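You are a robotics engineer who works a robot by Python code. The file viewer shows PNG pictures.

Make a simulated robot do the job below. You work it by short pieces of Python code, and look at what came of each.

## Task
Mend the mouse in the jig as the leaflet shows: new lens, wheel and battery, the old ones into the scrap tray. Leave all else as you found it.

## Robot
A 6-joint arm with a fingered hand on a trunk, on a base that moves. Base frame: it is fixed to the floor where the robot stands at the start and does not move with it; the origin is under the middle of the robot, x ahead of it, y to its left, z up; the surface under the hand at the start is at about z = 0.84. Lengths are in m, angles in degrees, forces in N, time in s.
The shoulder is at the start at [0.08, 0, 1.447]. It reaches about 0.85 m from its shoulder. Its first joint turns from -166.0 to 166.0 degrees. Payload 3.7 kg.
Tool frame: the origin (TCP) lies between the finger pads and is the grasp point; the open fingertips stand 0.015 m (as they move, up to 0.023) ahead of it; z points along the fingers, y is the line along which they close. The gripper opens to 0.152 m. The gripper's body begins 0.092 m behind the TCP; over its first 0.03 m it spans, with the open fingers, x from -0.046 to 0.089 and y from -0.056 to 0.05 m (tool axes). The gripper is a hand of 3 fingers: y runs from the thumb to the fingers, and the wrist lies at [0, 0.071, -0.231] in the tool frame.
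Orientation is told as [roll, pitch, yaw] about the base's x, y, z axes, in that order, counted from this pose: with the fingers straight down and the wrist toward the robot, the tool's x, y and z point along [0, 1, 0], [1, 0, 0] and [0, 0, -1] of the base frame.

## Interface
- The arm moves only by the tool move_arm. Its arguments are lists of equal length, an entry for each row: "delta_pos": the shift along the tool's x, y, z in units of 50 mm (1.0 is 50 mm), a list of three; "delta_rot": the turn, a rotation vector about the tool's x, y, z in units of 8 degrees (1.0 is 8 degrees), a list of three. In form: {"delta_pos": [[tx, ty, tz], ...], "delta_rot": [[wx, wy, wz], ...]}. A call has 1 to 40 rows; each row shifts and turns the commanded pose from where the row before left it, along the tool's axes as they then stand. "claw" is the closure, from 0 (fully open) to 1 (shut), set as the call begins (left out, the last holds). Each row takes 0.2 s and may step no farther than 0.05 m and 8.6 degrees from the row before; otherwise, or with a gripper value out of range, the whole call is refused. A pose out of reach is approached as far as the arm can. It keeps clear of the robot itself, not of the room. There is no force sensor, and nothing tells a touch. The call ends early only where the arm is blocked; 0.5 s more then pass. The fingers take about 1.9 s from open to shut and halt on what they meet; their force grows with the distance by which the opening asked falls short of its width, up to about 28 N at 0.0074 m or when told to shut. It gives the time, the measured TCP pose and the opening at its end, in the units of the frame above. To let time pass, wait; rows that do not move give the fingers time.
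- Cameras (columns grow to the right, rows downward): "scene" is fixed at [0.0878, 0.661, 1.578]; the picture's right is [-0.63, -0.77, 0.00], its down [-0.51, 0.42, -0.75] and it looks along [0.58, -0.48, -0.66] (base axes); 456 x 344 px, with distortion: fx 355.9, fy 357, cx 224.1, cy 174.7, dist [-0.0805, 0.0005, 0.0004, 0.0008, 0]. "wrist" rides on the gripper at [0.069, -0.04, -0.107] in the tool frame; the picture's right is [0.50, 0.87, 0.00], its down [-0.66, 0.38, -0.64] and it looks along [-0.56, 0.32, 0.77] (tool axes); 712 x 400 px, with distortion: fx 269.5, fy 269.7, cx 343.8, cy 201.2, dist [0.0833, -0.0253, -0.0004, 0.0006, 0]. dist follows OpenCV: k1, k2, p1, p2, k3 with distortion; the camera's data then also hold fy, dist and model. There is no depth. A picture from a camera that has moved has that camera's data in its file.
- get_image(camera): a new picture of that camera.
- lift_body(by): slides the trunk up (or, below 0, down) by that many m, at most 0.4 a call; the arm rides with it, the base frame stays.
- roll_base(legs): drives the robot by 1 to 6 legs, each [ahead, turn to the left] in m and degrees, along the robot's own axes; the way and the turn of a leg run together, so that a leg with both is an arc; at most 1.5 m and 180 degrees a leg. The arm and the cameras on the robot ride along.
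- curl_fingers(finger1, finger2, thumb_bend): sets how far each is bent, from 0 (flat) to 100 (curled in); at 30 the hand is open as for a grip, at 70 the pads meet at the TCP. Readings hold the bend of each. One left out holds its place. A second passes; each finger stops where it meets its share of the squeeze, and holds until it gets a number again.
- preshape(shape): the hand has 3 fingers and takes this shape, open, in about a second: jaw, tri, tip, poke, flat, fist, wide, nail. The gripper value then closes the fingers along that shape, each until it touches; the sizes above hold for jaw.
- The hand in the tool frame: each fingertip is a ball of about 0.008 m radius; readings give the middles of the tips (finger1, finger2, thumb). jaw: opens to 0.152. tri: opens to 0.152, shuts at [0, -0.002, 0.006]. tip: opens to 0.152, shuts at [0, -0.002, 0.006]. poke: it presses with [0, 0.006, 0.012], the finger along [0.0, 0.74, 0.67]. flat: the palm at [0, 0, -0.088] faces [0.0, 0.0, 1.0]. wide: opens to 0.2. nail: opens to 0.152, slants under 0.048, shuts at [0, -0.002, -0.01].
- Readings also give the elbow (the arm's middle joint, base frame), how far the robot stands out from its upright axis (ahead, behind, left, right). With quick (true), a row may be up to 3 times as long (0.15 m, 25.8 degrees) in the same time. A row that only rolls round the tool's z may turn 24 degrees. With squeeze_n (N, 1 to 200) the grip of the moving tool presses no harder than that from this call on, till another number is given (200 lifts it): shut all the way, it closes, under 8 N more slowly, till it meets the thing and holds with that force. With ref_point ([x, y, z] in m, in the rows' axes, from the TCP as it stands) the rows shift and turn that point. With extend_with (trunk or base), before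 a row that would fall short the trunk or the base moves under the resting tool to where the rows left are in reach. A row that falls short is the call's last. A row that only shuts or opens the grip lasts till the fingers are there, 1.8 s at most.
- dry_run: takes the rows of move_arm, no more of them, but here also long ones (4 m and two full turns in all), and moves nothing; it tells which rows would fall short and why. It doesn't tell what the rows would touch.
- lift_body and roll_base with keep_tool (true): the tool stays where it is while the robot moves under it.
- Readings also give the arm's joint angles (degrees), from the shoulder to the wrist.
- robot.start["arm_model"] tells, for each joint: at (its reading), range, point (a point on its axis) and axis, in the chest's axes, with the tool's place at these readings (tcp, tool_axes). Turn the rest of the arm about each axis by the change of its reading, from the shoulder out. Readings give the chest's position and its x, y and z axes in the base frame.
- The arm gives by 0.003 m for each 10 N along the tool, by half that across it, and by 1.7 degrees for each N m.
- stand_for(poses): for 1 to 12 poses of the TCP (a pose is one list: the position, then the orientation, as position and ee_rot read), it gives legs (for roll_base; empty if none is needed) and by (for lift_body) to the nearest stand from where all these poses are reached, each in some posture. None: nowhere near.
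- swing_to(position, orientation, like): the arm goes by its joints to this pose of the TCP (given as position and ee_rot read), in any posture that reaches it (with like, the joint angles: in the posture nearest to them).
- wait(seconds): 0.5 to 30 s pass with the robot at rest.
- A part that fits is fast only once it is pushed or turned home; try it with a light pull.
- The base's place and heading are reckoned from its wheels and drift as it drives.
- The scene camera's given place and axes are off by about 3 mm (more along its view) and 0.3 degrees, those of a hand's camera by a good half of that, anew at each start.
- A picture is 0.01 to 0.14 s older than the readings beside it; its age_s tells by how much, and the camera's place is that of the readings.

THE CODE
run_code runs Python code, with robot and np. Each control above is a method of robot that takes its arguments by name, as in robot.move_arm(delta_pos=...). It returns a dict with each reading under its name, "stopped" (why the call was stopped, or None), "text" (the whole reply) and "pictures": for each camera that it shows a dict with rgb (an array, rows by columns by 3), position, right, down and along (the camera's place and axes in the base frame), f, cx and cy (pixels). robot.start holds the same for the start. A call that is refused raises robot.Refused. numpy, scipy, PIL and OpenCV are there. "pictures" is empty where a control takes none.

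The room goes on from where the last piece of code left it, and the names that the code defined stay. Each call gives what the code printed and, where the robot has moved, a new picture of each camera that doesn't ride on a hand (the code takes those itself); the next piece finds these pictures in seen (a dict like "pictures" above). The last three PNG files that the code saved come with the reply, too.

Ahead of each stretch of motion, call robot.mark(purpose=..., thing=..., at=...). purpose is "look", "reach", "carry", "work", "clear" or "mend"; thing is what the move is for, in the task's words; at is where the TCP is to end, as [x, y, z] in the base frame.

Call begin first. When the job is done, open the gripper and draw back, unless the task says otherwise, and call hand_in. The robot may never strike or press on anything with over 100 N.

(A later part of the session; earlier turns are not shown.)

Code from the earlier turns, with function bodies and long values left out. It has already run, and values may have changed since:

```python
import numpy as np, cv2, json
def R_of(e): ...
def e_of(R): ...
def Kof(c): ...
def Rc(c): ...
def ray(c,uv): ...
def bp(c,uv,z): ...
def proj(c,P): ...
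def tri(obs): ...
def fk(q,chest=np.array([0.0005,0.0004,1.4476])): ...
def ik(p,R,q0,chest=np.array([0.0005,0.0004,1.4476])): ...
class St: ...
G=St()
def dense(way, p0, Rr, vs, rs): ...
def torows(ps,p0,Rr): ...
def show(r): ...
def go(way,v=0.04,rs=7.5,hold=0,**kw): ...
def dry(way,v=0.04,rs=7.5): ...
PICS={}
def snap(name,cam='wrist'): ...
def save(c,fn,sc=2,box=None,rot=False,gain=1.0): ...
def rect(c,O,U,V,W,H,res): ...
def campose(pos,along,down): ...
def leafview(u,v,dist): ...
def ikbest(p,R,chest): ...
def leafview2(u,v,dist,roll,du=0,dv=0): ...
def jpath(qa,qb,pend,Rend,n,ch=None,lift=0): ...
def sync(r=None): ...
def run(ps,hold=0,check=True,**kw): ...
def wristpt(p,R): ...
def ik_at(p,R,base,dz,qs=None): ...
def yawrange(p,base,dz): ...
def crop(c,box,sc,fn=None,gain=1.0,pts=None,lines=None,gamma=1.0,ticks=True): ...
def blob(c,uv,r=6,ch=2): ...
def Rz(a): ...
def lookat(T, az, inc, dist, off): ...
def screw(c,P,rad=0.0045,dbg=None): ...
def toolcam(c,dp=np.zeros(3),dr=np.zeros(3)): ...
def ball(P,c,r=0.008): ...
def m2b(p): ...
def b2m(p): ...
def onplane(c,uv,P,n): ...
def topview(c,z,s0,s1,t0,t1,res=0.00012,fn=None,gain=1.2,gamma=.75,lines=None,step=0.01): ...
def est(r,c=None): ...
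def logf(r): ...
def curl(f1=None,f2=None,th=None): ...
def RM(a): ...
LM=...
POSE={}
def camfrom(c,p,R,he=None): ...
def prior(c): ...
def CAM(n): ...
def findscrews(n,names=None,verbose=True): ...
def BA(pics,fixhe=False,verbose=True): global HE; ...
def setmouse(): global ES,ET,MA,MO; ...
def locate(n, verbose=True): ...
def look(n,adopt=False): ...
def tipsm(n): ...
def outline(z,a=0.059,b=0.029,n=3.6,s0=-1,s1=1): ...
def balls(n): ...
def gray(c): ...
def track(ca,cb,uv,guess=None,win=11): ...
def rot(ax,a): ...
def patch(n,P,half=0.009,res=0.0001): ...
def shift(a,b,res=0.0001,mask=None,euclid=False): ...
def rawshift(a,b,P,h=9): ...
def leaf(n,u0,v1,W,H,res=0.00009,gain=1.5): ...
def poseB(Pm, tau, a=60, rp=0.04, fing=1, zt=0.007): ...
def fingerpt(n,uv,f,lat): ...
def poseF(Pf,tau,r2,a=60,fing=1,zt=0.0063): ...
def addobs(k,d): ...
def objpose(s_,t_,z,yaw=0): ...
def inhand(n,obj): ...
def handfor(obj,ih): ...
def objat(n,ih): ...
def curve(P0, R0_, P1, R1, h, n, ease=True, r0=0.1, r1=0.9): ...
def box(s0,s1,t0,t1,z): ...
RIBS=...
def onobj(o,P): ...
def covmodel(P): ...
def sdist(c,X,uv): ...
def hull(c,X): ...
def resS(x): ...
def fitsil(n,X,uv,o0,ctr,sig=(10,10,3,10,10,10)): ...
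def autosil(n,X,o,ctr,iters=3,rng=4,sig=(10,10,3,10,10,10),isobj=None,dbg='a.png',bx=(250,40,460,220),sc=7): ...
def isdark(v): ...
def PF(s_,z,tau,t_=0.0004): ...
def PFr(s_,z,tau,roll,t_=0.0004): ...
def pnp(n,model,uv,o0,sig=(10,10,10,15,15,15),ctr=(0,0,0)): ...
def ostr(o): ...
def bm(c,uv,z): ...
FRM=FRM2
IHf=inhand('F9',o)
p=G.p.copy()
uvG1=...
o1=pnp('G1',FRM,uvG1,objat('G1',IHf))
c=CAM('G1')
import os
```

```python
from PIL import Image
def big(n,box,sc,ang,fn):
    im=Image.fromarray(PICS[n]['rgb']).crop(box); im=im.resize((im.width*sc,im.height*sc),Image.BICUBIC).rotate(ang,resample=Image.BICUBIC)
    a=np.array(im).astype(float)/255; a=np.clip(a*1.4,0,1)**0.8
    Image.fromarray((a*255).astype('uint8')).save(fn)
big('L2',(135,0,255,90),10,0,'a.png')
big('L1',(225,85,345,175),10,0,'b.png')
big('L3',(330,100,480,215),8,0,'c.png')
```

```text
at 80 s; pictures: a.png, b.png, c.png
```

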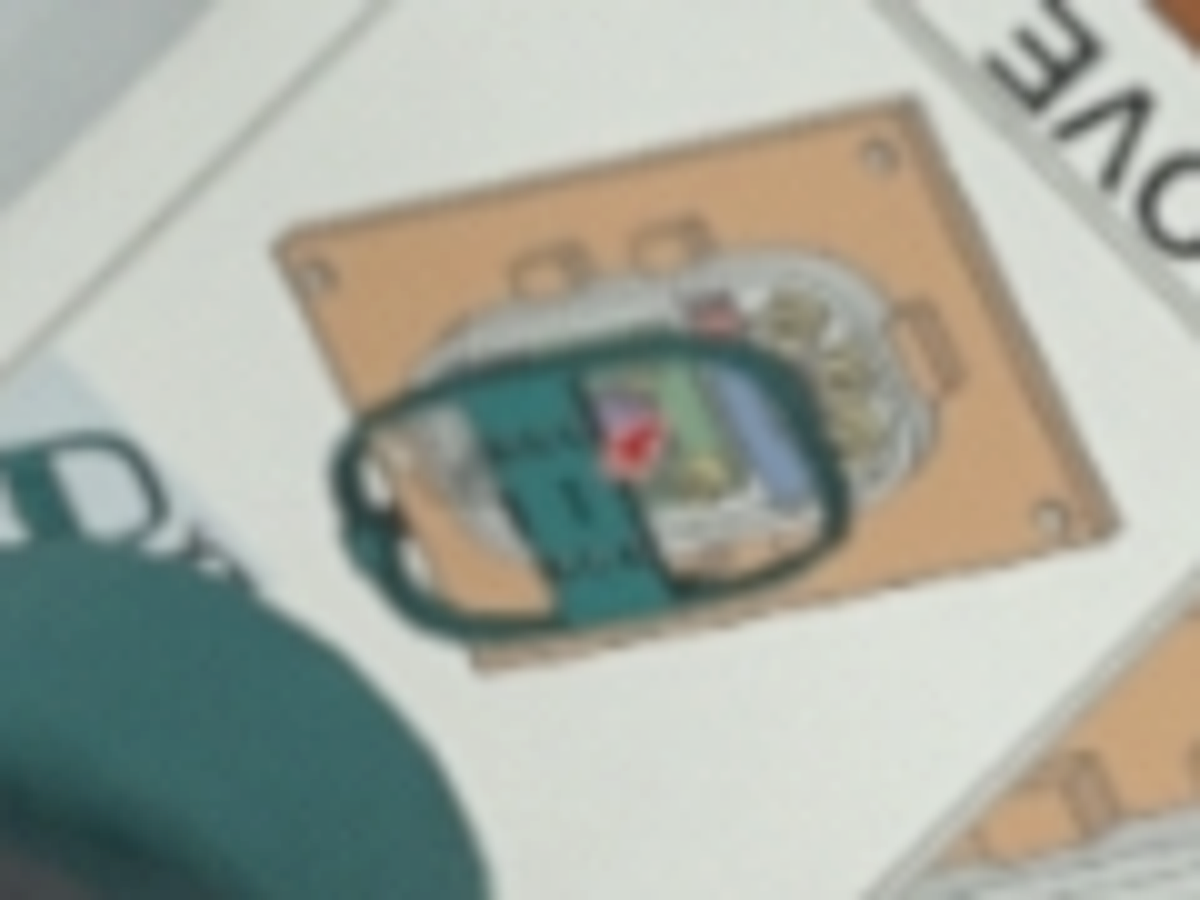

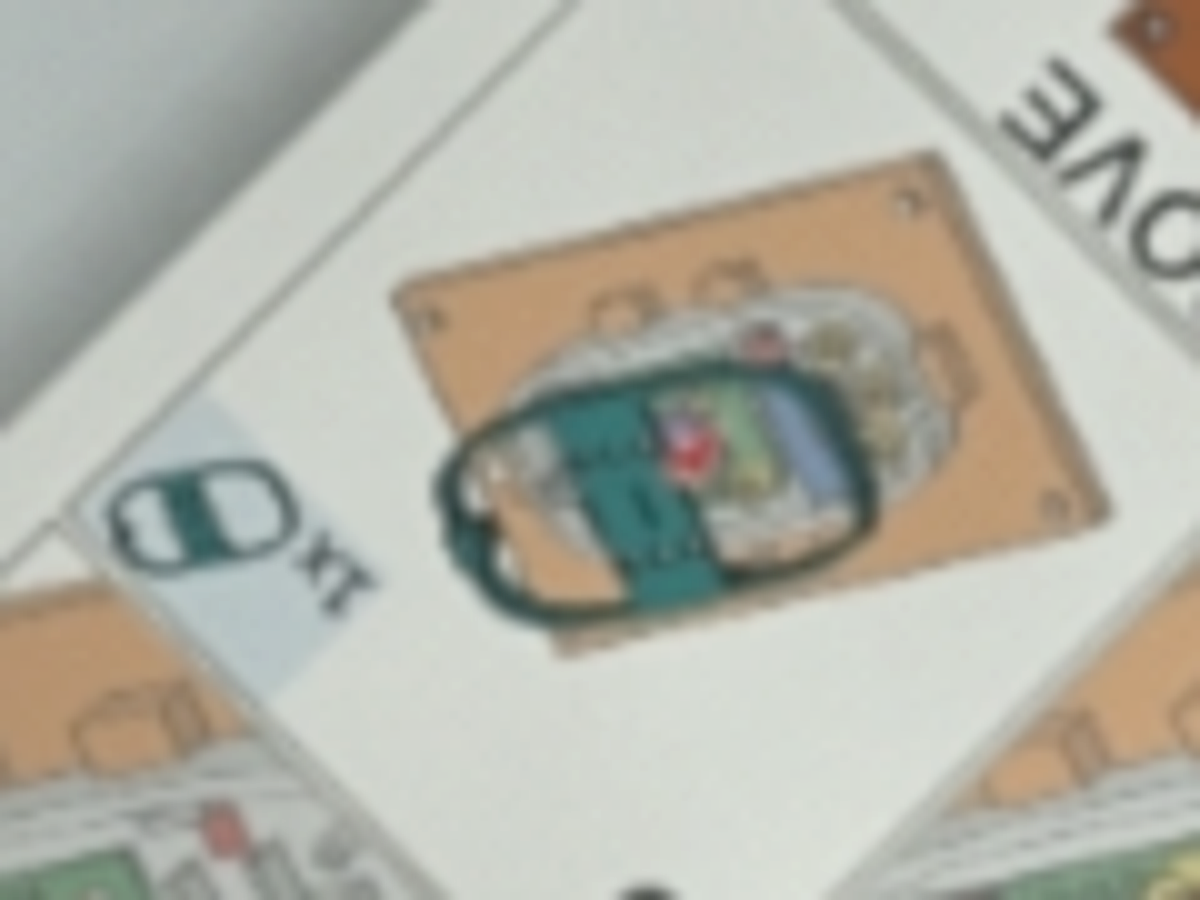

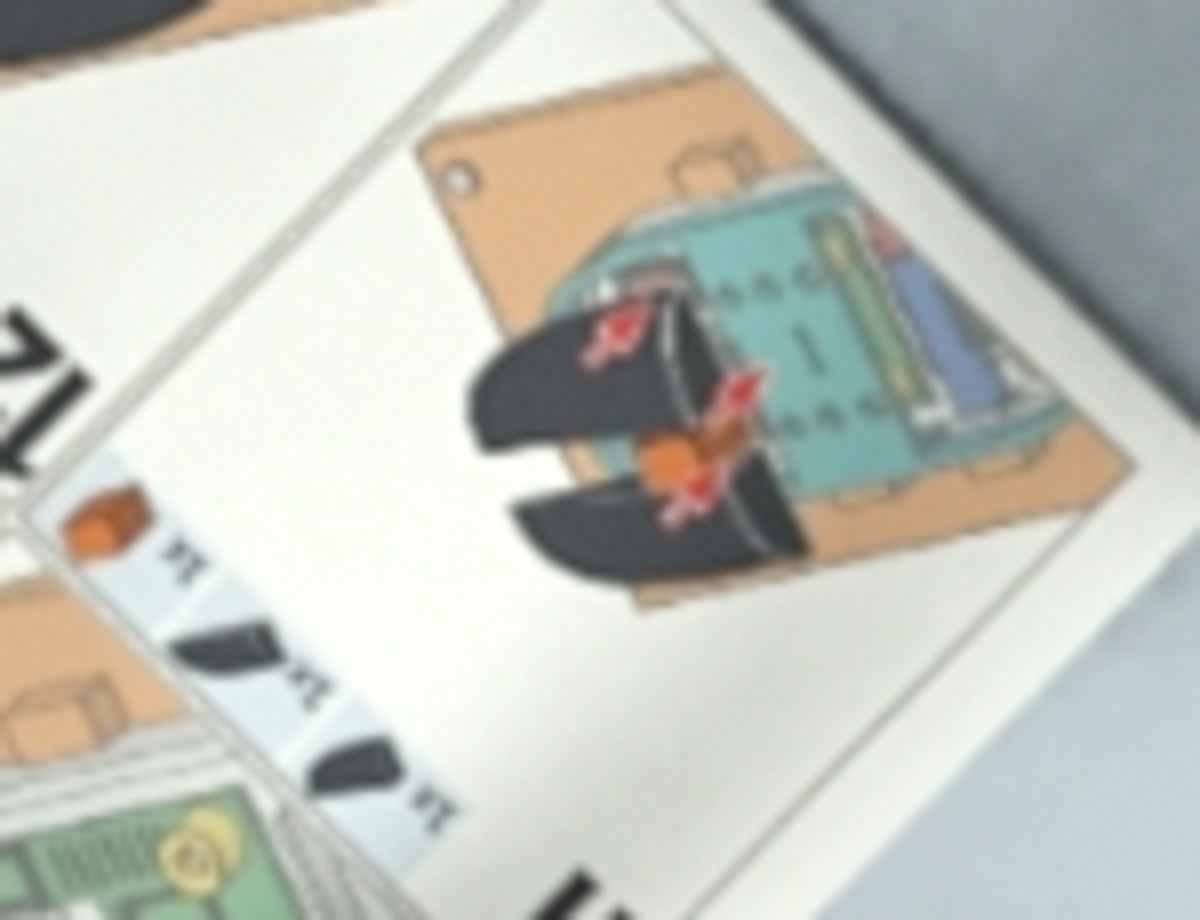

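```python
big('L2',(205,190,335,300),9,0,'a.png')
big('L1',(175,135,295,235),10,0,'b.png')
def tile(ims,fn,cols=2):
    h=max(i.shape[0] for i in ims); w=max(i.shape[1] for i in ims)
    rows=(len(ims)+cols-1)//cols
    T=np.zeros((rows*h,cols*w,3),'uint8')
    for k,i in enumerate(ims): T[(k//cols)*h:(k//cols)*h+i.shape[0],(k%cols)*w:(k%cols)*w+i.shape[1]]=i[...,:3]
    Image.fromarray(T).save(fn)
def cr(n,box,sc,gain=1.3,gamma=0.7,**kw):
    crop(CAM(n) if n in POSE else PICS[n],box,sc,'tmp_.png',gain=gain,gamma=gamma,**kw); a=np.array(Image.open('tmp_.png').convert('RGB')); os.remove('tmp_.png'); return a
tile([cr(n,(300,180,370,240),9,gain=1.8,gamma=0.6) for n in ['F6','F7','F9','G0']],'c.png')
```

```text
at 80 s; pictures: a.png, b.png, c.png
```

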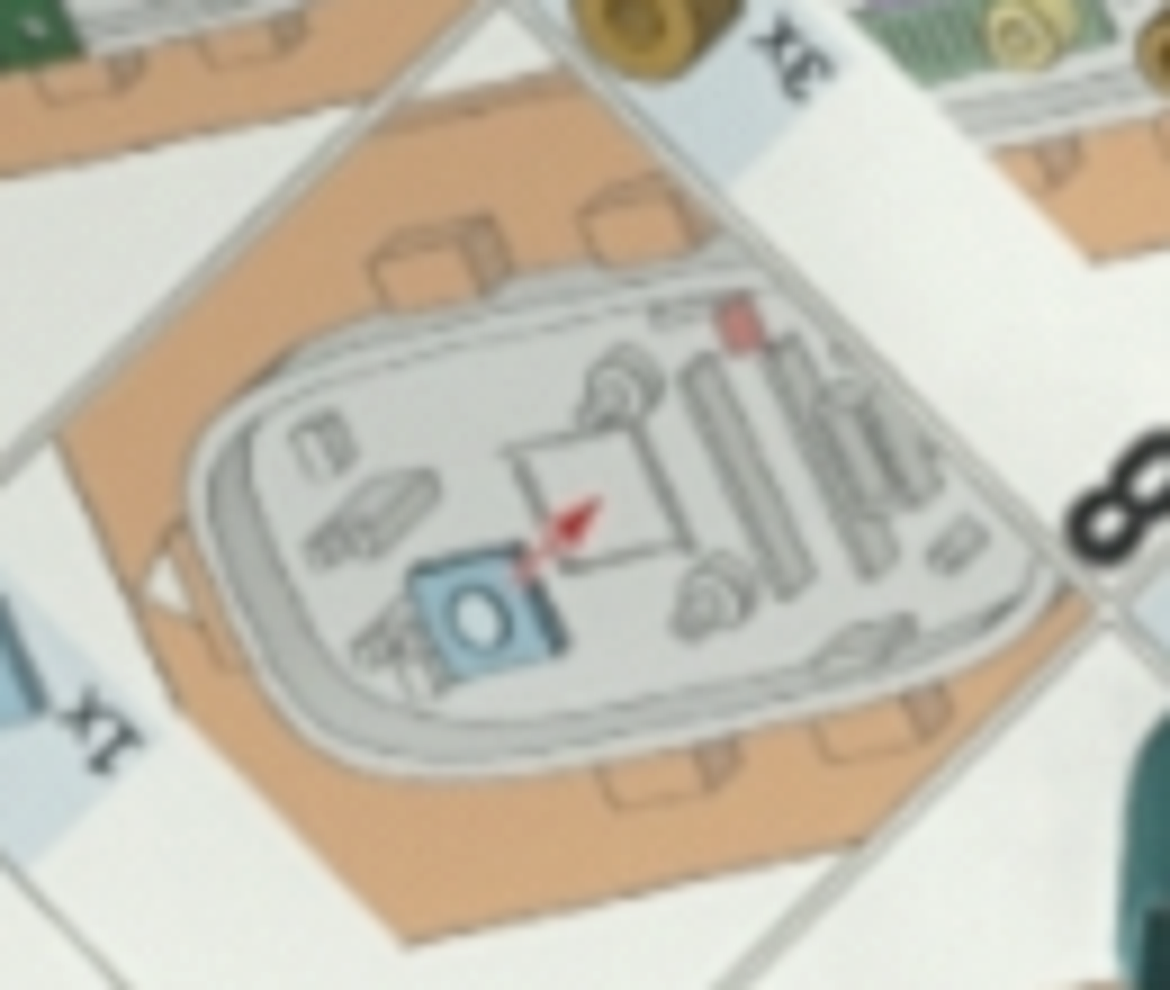

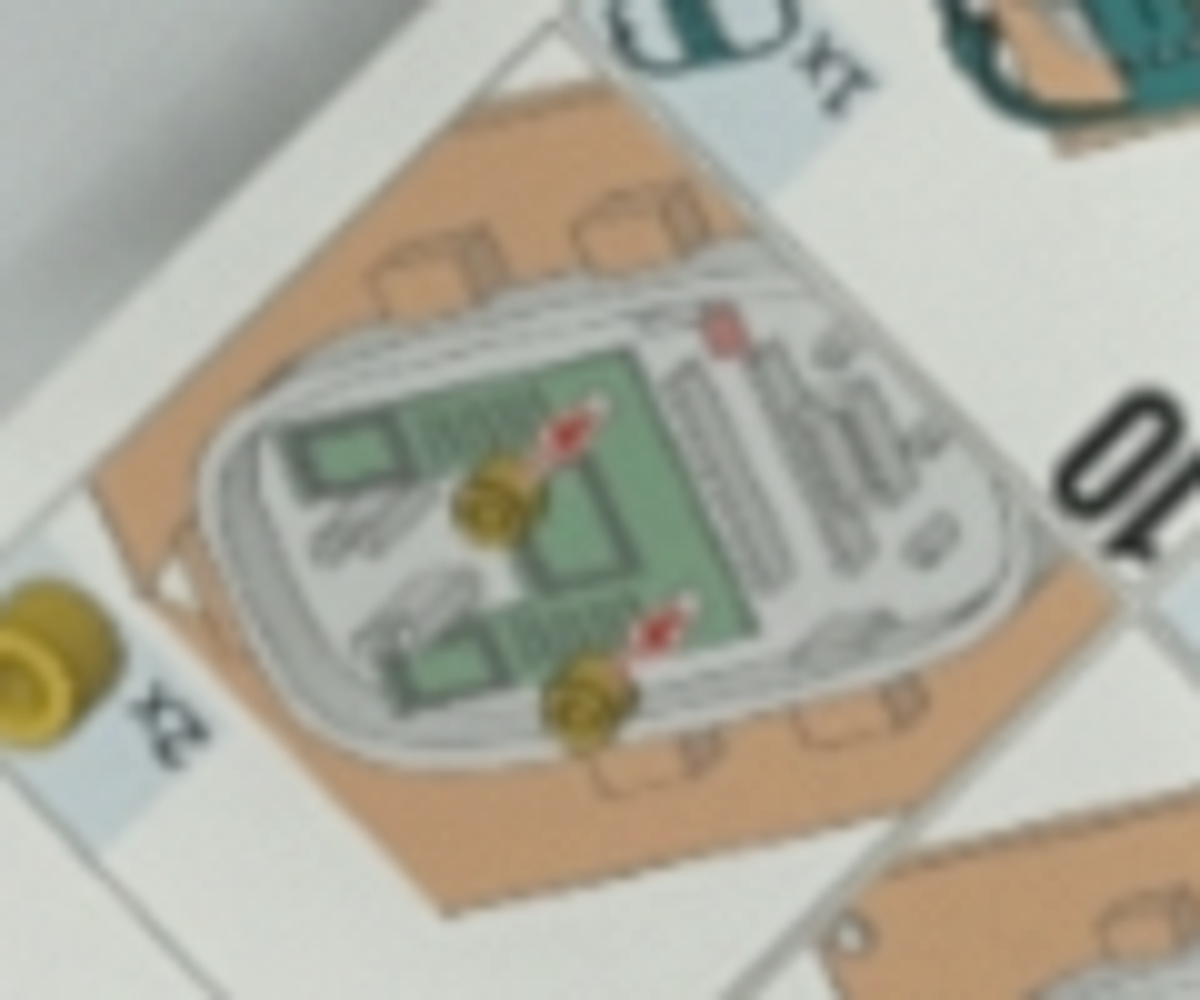

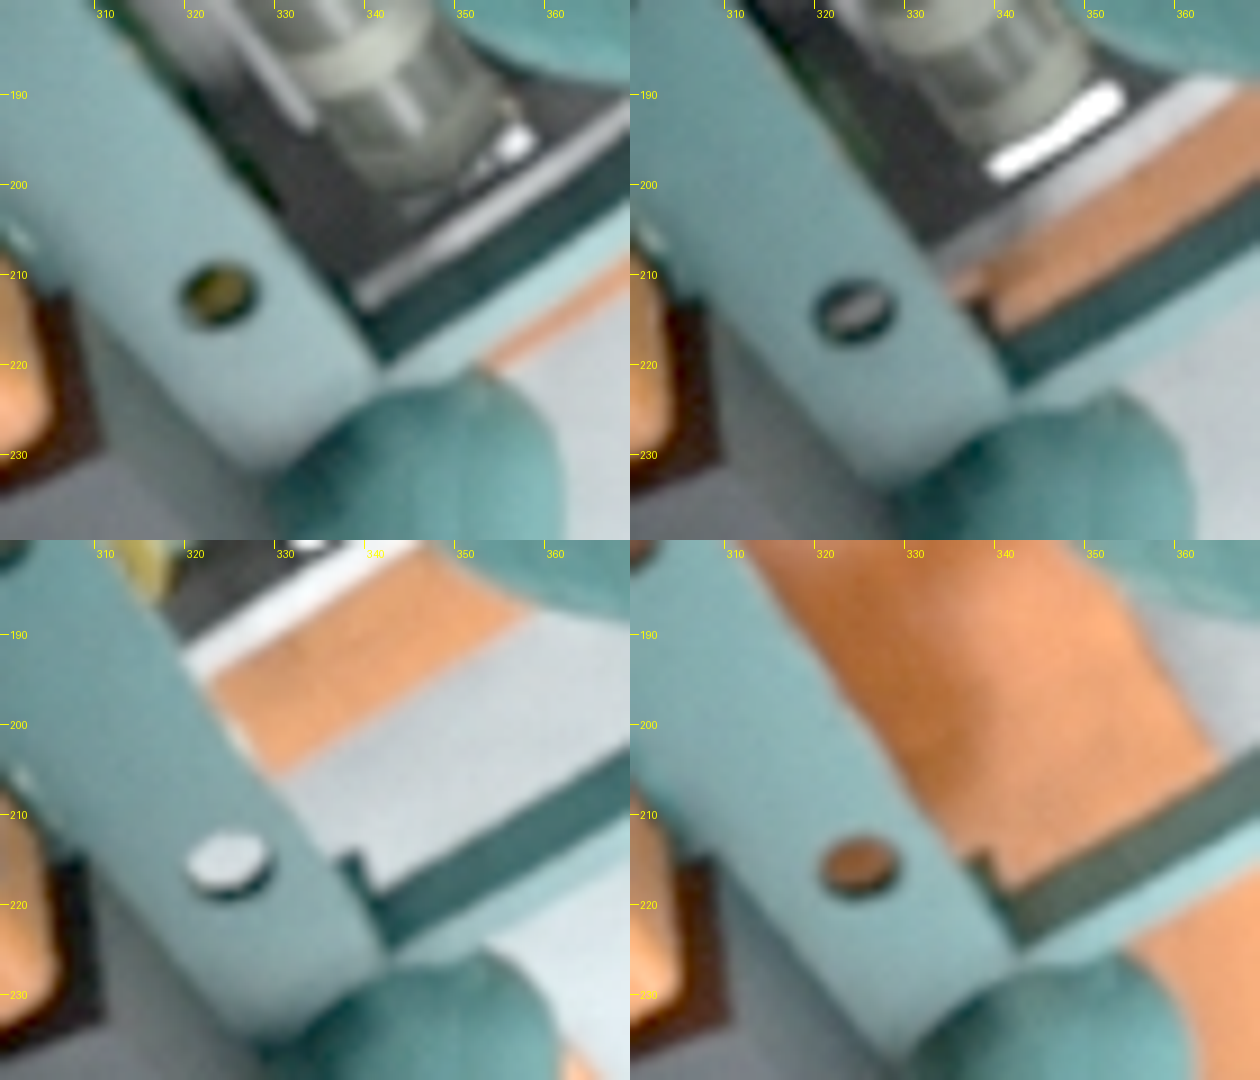

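```python
IHf=inhand('G1',o1)
off=G.p-POSE['G1'][0]; off[2]=0
Ha=handfor(objpose(0.1065,0.150,0.8635),IHf); Hb=handfor(objpose(0.1120,0.150,0.8630),IHf); Hc=handfor(objpose(0.1123,0.150,0.8605),IHf)
W=[(Ha[0]+off,Ha[1]),(Hb[0]+off,Hb[1]),(Hc[0]+off,Hc[1])]
print([b2m(w[0]) for w in W]); dry(W)
robot.mark(purpose='mend',thing='frame with buttons',at=[float(x) for x in W[-1][0]])
r=run(W,hold=1)
c=look('G2')
crop(c,(180,90,440,290),5,'b.png',gain=1.3,gamma=0.7)
print(ostr(objat('G2',IHf))); print(tipsm('G2'))
```

```text
[array([0.0826, 0.148 , 0.8749]), array([0.0881, 0.148 , 0.8744]), array([0.0884, 0.148 , 0.8719])]
3 every row is in reach
fingertips at the last pose, as now bent (base frame): [[0.62, 0.227, 0.869], [0.64, 0.27, 0.86], [0.653, 0.201, 0.86]]
t 81.2 pos [0.631, 0.2285, 0.873] rot [16.7, -10.1, 131.6] w 0.028 q [35.9, 35.4, 0.0, 43.0, -34.1, -78.5, -117.5] chest 1.4486 stopped None
  err mm [ 2.  -0.4  1.1] deg [ 0.36  0.24 -0.06] tips [[0.0076, 0.0041, 0.0067], [-0.0375, 0.0207, 0.0062], [-0.0009, -0.0378, 0.0076]] bend [69.0, 52.0, 56.0]
G2 {}
 located G2 corr [0. 0. 0. 0. 0. 0.] cost 0.0 mouse frame [0.0896 0.1472 0.8721] rot [ 16.72 -10.12 121.21] off G [ 1.4 -0.5  0.2]
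(array([0.1129, 0.1504, 0.8606]), array([ 0.41,  0.2 , -0.06]))
[[0.0793 0.1466 0.8687]
 [0.1068 0.1849 0.8593]
 [0.1071 0.1159 0.858 ]]
at 81 s; pictures: scene, b.png
```

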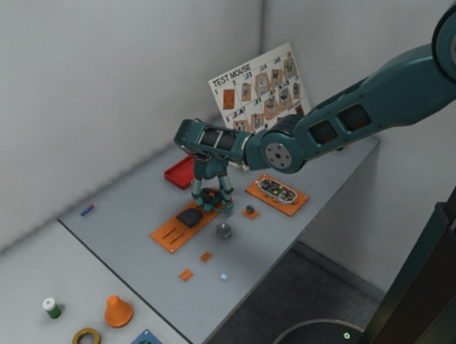

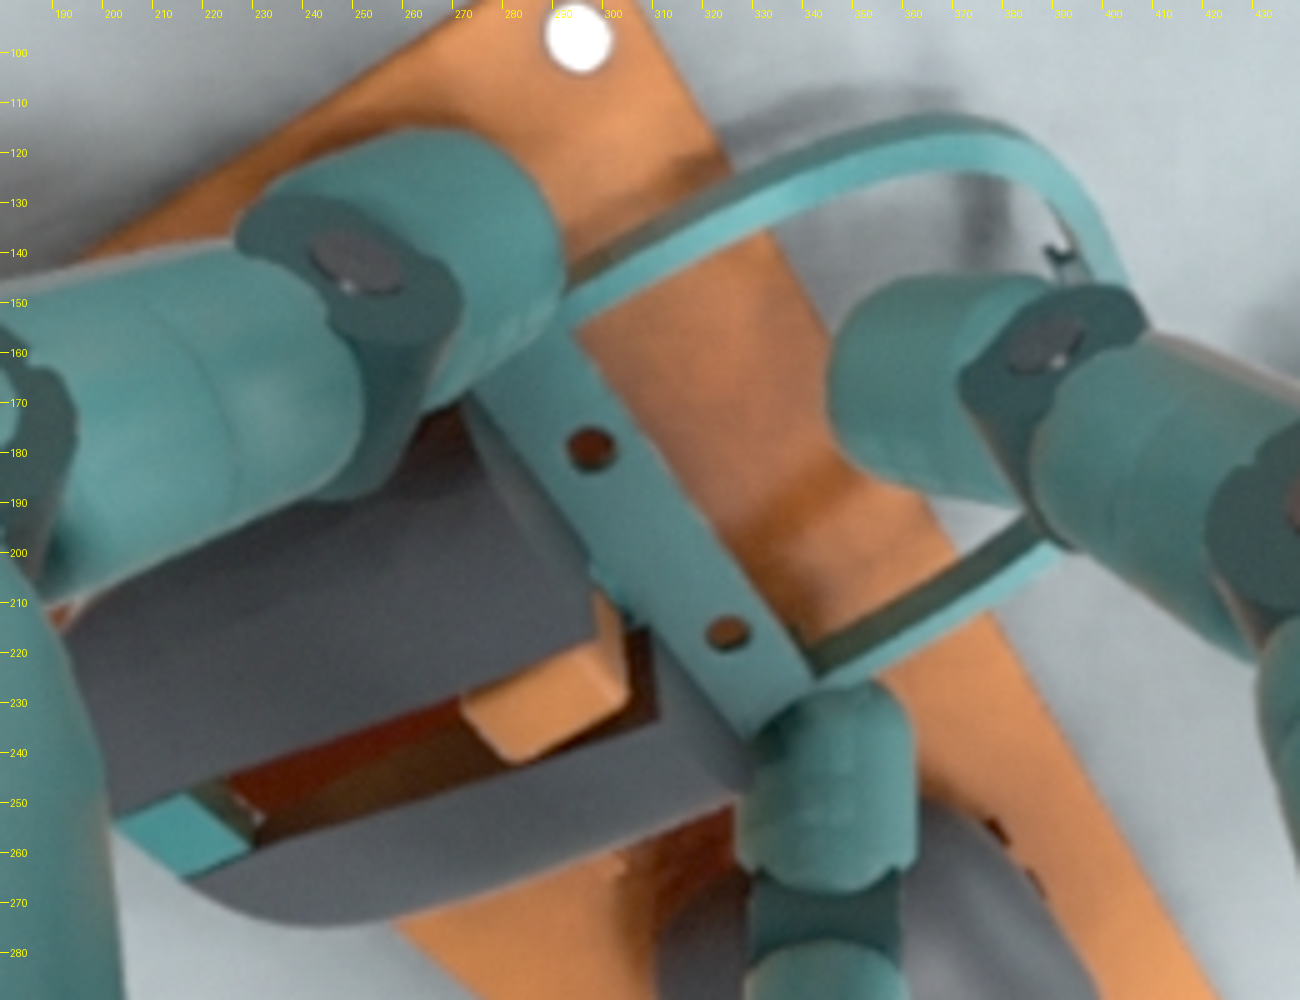

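```python
uvG2={'hR':(297.7,179.2),'hL':(325.1,216.1),'cR':(293.6,155.3),'cL':(342.5,225.2),'dFR':(272,231.2),'dFL':(283,242.5),'nRR':(215.8,248.3),'nRL':(230,259),'nFL':(216,266.3),'nFR':(202,255.5)}
o2=pnp('G2',FRM,uvG2,objat('G2',IHf))
for s_ in (-0.059,-0.005,0.002,0.027,0.059):
    print(s_, b2m(onobj(o2,[[s_,0,-0.007]])))
print(proj(CAM('G2'),LM['r1']) if 'r1' in LM else LM.keys())
print({k:b2m(v) for k,v in LM.items()})
```

```text
pnp G2 res px 0.8400000000000001 sd [0.17 0.32 0.55 0.62 0.36 0.2 ] pose [0.1128 0.1498 0.8606] [-0.18  5.95  0.18]
-0.059 [[0.0534 0.1496 0.8598]]
-0.005 [[0.1071 0.1497 0.8542]]
0.002 [[0.1141 0.1498 0.8534]]
0.027 [[0.139  0.1498 0.8508]]
0.059 [[0.1708 0.1499 0.8475]]
[[295.7387  94.2544]]
{'jFR': array([ 0.0737, -0.0418,  0.8498]), 'jFL': array([0.0737, 0.0418, 0.8498]), 'jRL': array([-0.0737,  0.0418,  0.8498]), 'jRR': array([-0.0738, -0.0418,  0.8498]), 'r1': array([0.086 , 0.106 , 0.8465]), 'r2': array([0.1665, 0.1102, 0.841 ]), 'p_RLcorner': array([-0.0812,  0.0486,  0.8473]), 'p_FRcorner': array([ 0.0801, -0.0494,  0.8476]), 'p_dpiFR': array([ 0.0173, -0.0047,  0.8812]), 'p_dpiFL': array([0.0167, 0.0045, 0.8821]), 'p_dpiRR': array([ 0.003 , -0.0049,  0.8821]), 'p_dpiRL': array([0.0031, 0.0043, 0.8822]), 'p_seamR': array([ 0.0006, -0.0286,  0.867 ]), 'p_wheelaxle': array([0.0158, 0.1019, 0.8572]), 'p_restc': array([0.0805, 0.1   , 0.8431]), 'p_restc2': array([0.1674, 0.0986, 0.8444]), 'p_r2': array([0.1625, 0.1062, 0.8459]), 'p_r4': array([0.1628, 0.3429, 0.8453]), 'p_rib2b': array([0.0939, 0.2457, 0.8519]), 'p_rib2a': array([0.1528, 0.228 , 0.8527]), 'p_rib3bL': array([0.1305, 0.3302, 0.8516]), 'p_rib3bR': array([0.134 , 0.2855, 0.8517]), 'p_rib1aR': array([0.1156, 0.1114, 0.8521]), 'p_rib1aL': array([0.1135, 0.1927, 0.8514]),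 'p_r3': array([0.0874, 0.3419, 0.8457]), 'p_wR': array([-0.0396, -0.0132,  0.8578]), 'p_wM': array([-0.0466,  0.0004,  0.8589]), 'p_wL': array([-0.0396,  0.0145,  0.8591]), 'p_hR': array([-0.0049, -0.0136,  0.8664]), 'p_hL': array([-0.0045,  0.0144,  0.8663]), 'p_cR': array([-0.0104, -0.0252,  0.867 ]), 'p_cL': array([-0.0101,  0.0256,  0.8673]), 'p_ribRR': array([-0.0272, -0.0141,  0.8567]), 'p_ribRL': array([-0.0271,  0.0148,  0.8572]), 'p_rcv': array([-0.0317, -0.0054,  0.864 ]), 'p_dpiFRb': array([ 0.0168, -0.0046,  0.8819])}
at 81 s; pictures: none, as the robot has not moved
```

```python
IHf=inhand('G2',o2)
off=G.p-POSE['G2'][0]; off[2]=0
Hc=handfor(objpose(0.1123,0.150,0.8583),IHf)
W=[(Hc[0]+off,Hc[1])]
print([b2m(w[0]) for w in W]); dry(W)
robot.mark(purpose='carry',thing='frame with buttons',at=[float(x) for x in W[-1][0]])
r=go([(W[0][0],W[0][1])],v=0.002,rs=3.2,hold=1)
c=look('G3')
crop(c,(180,90,440,290),5,'b.png',gain=1.3,gamma=0.7)
print(ostr(objat('G3',IHf))); print(tipsm('G3'))
```

```text
[array([0.0867, 0.1483, 0.8673])]
1 every row is in reach
fingertips at the last pose, as now bent (base frame): [[0.619, 0.227, 0.863], [0.64, 0.27, 0.858], [0.652, 0.202, 0.856]]
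t 82.3 pos [0.6281, 0.2295, 0.8675] rot [11.7, -7.2, 132.3] w 0.028 q [35.7, 28.5, 0.0, 55.3, -34.4, -78.2, -117.0] chest 1.4486 stopped None
  err mm [0.7 0.6 0.2] deg [-0.12  0.17  0.13] tips [[0.0076, 0.0041, 0.0067], [-0.0375, 0.0207, 0.0062], [-0.0009, -0.0378, 0.0076]] bend [69.0, 52.0, 56.0]
G3 {'r1': array([0.3, 2.6])}
 located G3 corr [-0.3 -1.  -0.2 -0.1  0.1 -0.2] cost 2.8 mouse frame [0.0868 0.1472 0.867 ] rot [ 11.68  -7.24 121.89] off G [ 0.2 -1.1 -0.3]
(array([0.111 , 0.1497, 0.8579]), array([-0.04,  0.19,  0.11]))
[[0.0768 0.1465 0.8625]
 [0.1051 0.1848 0.856 ]
 [0.1055 0.1158 0.8547]]
at 82 s; pictures: scene, b.png
```

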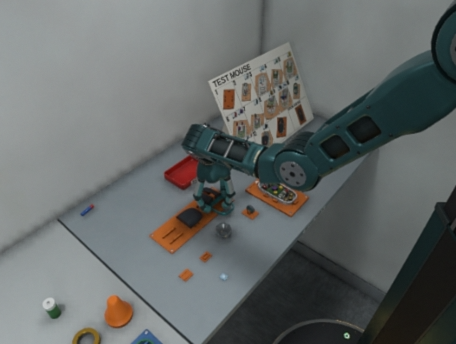

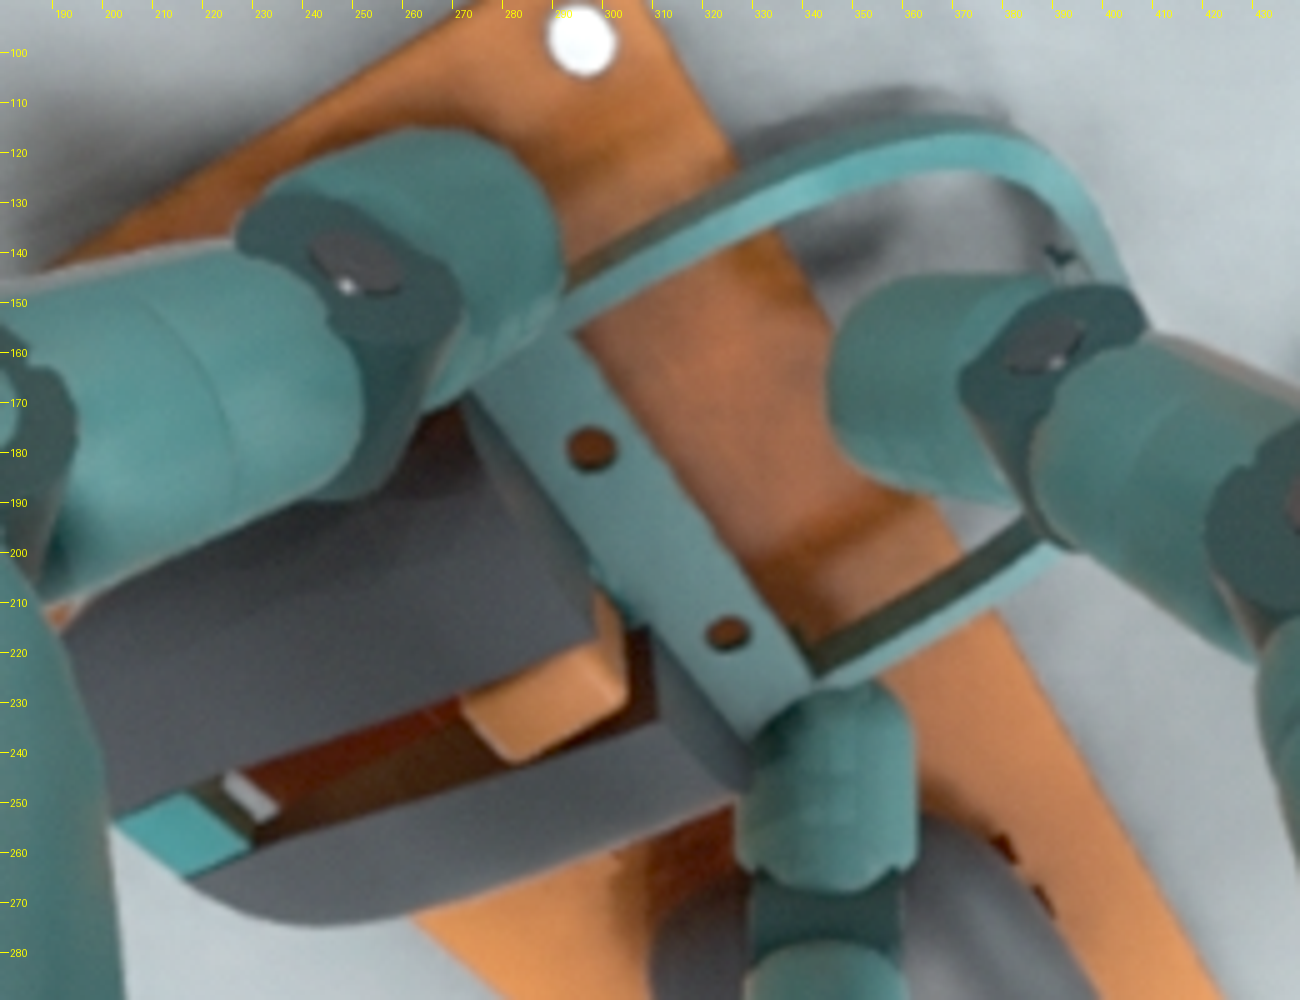

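```python
robot.mark(purpose='clear',thing='frame with buttons',at=[float(x) for x in G.p+[0,0,0.04]])
r=curl(f2=49,th=51.8)
c=look('G4')
crop(c,(180,90,440,290),5,'b.png',gain=1.3,gamma=0.7)
print(tipsm('G4'))
```

```text
t 83.6 pos [0.6282, 0.2294, 0.868] rot [11.7, -7.2, 132.3] w 0.0361 q [35.7, 28.5, 0.0, 55.4, -34.4, -78.3, -117.1] chest 1.4486 stopped None
  err mm [0.8 0.5 0.7] deg [-0.12  0.17  0.13] tips [[0.0076, 0.0041, 0.0067], [-0.0399, 0.0233, 0.0064], [-0.0007, -0.0459, 0.0059]] bend [69.0, 50.0, 50.0]
[(69.0, np.float64(0.0086), 0.0067), (50.0, np.float64(0.0462), 0.0064), (50.0, np.float64(0.0459), 0.0059)]
G4 {'r1': array([0.3, 2.6])}
 located G4 corr [-0.3 -1.  -0.2 -0.1  0.1 -0.2] cost 2.7 mouse frame [0.0868 0.147  0.8675] rot [ 11.69  -7.24 121.89] off G [ 0.3 -1.2  0.1]
[[0.0769 0.1463 0.863 ]
 [0.1057 0.1881 0.8562]
 [0.1101 0.1087 0.8558]]
at 84 s; pictures: scene, b.png
```

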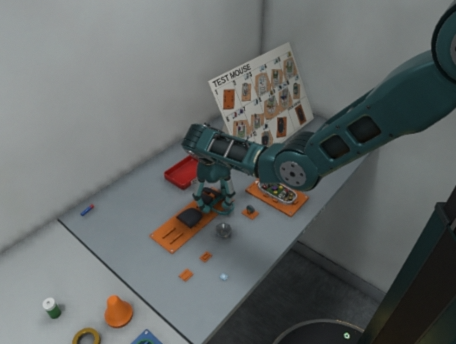

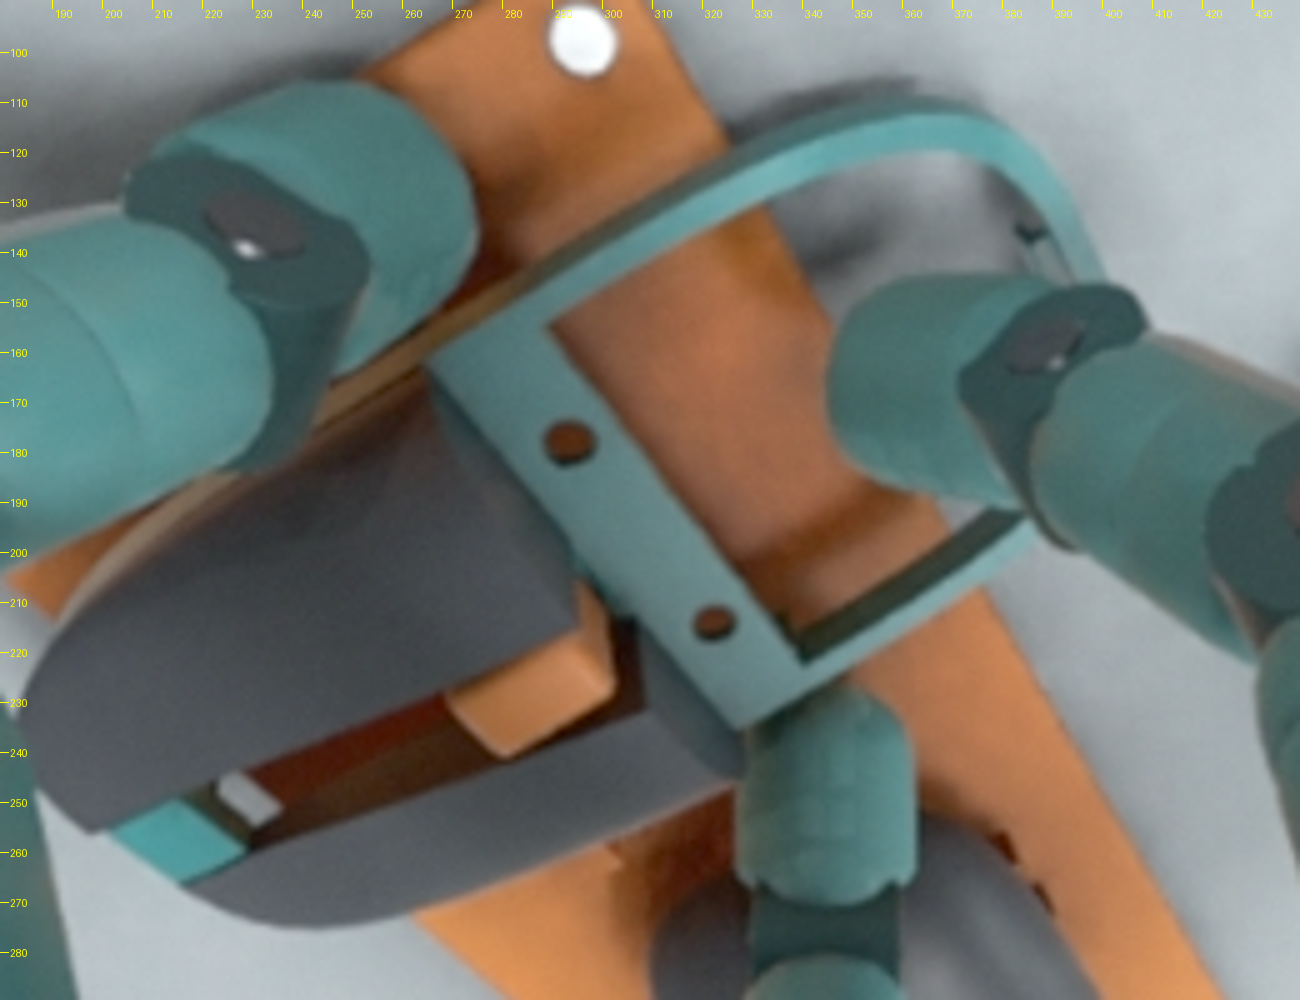

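```python
G.p,G.R=G.p+[0,0,0],G.R
p=G.p.copy()
r=run([(p+[0,0,0.006],G.R),(p+[0,0,0.020],G.R)])
c=look('G5')
Hw=m2b([0.030,0.0,0.905]); Rw=RM(90)
W=curve(G.p,G.R,Hw,Rw,(0.03,0.015),7)
for w in W: print(b2m(w[0]))
dry(W)
robot.mark(purpose='reach',thing='old wheel',at=[float(x) for x in m2b([0.039,0,0.872])])
r=run(W,claw=0.3)
c=look('H0'); save(c,'a.png')
crop(CAM('G5'),(180,60,440,290),5,'b.png',gain=1.3,gamma=0.7)
```

```text
t 84.4 pos [0.6304, 0.229, 0.8874] rot [11.6, -7.2, 132.3] w 0.0349 q [35.7, 27.5, 0.0, 61.4, -33.9, -82.5, -119.9] chest 1.4486 stopped None
  err mm [3.  0.1 0.1] deg [-0.06  0.1   0.12] tips [[0.0076, 0.0041, 0.0067], [-0.0405, 0.0235, 0.0061], [0.0, -0.0447, 0.0068]] bend [69.0, 49.0, 51.0]
G5 {}
 located G5 corr [0. 0. 0. 0. 0. 0.] cost 0.0 mouse frame [0.0881 0.1481 0.8875] rot [ 11.58  -7.26 121.97] off G [1.4 0.1 0.2]
[0.0836 0.14   0.8985]
[0.0755 0.1189 0.9066]
[0.0644 0.0899 0.9116]
[0.0523 0.0584 0.9138]
[0.0413 0.0294 0.9133]
[0.0331 0.0082 0.9103]
[ 0.03  -0.     0.905]
7 every row is in reach
fingertips at the last pose, as now bent (base frame): [[0.592, 0.076, 0.899], [0.636, 0.105, 0.9], [0.608, 0.029, 0.899]]
t 86.2 pos [0.5982, 0.0723, 0.9058] rot [0.2, -0.2, 100.4] w 0.1045 q [55.7, 15.4, 0.0, 84.2, -38.2, -87.7, -108.2] chest 1.4486 stopped None
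  err mm [-0.1 -0.5  0.8] deg [0.16 0.23 0.01] tips [[0.0532, 0.0309, 0.0065], [-0.0522, 0.0315, 0.0061], [0.0003, -0.0613, 0.0064]] bend [42.0, 42.0, 43.0]
H0 {'jFR': array([-0.3,  0.7]), 'jFL': array([0.1, 0.7])}
 located H0 corr [-0.2 -0.1 -0.4 -0.1  0.3 -0.1] cost 1.1 mouse frame [ 0.0292 -0.0007  0.9055] rot [ 0.12 -0.19 89.98] off G [-0.7 -0.8  0.5]
at 86 s; pictures: scene, a.png, b.png
```

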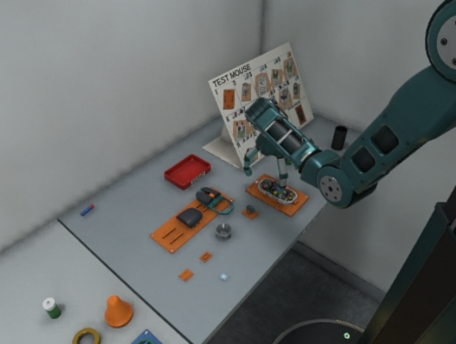

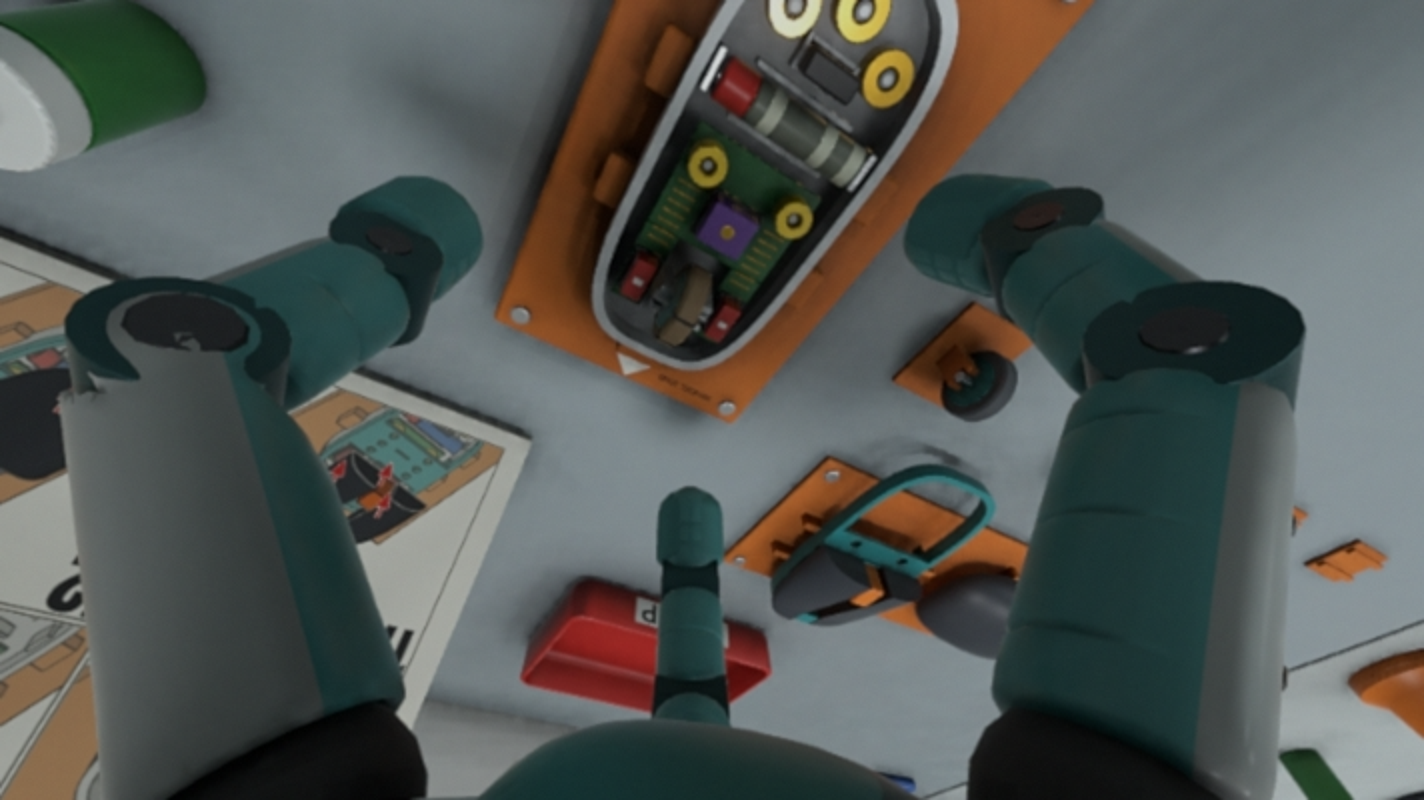

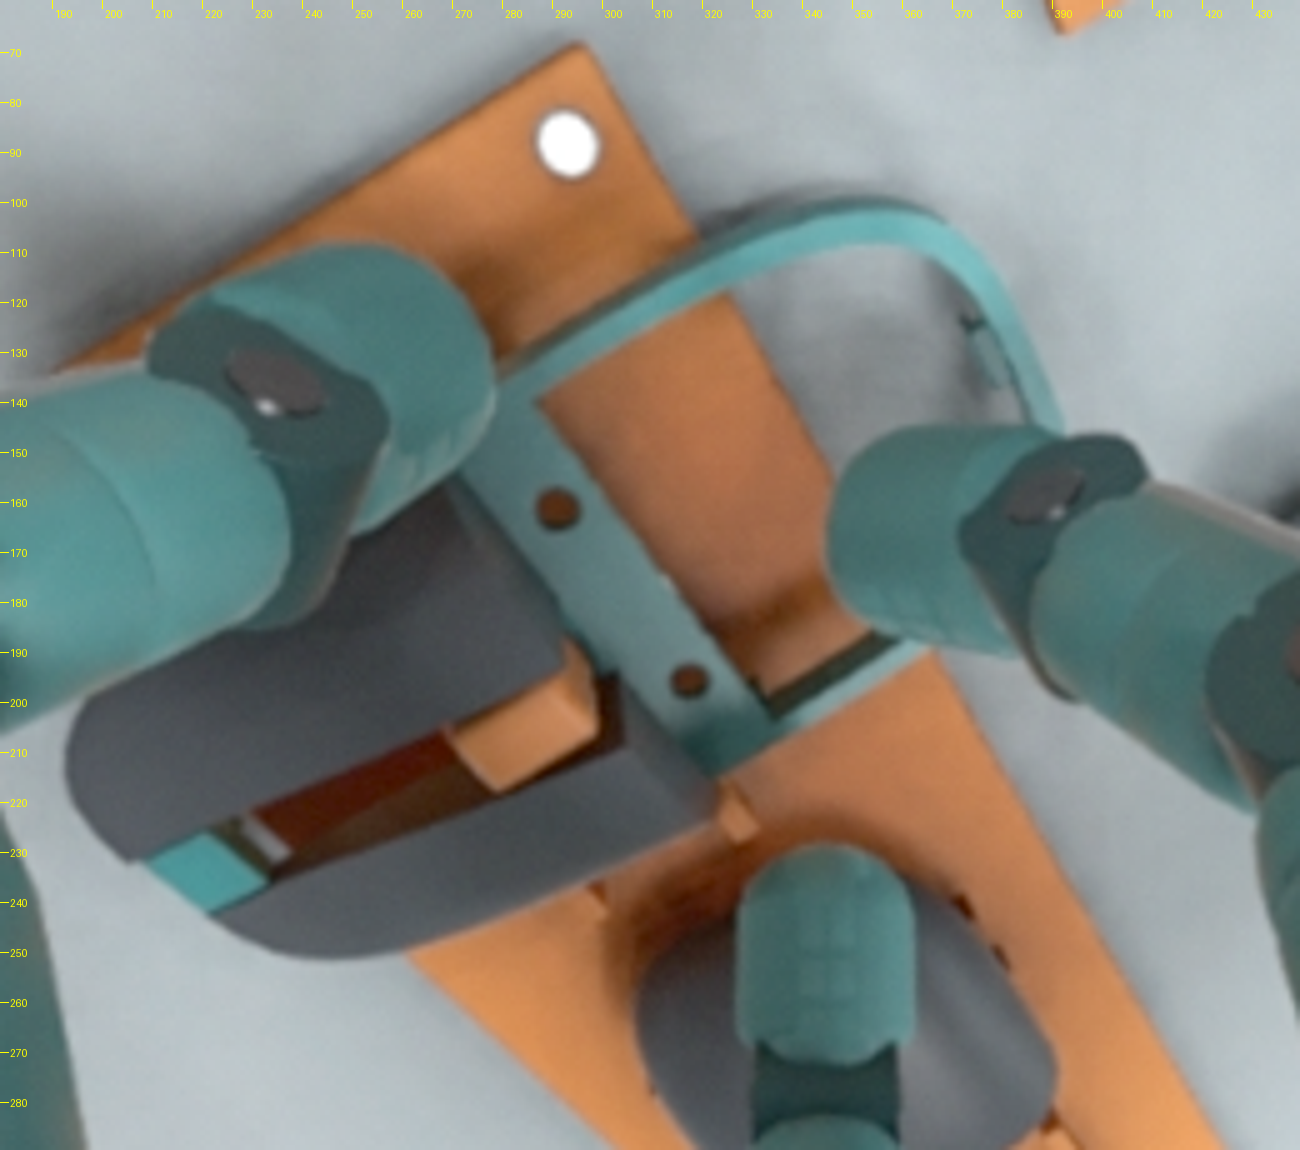

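```python
c=CAM('H0')
crop(c,(280,20,450,200),7,'a.png',gain=1.5,gamma=0.6)
topview(c,0.860,-0.03,0.065,-0.035,0.035,res=0.00008,fn='b.png',gain=1.5,gamma=0.6)
crop(c,(430,140,530,230),10,'c.png',gain=1.5,gamma=0.6)
print(b2m(c['position']))
```

```text
[-0.0386 -0.0409  1.011 ]
at 86 s; pictures: a.png, b.png, c.png
```

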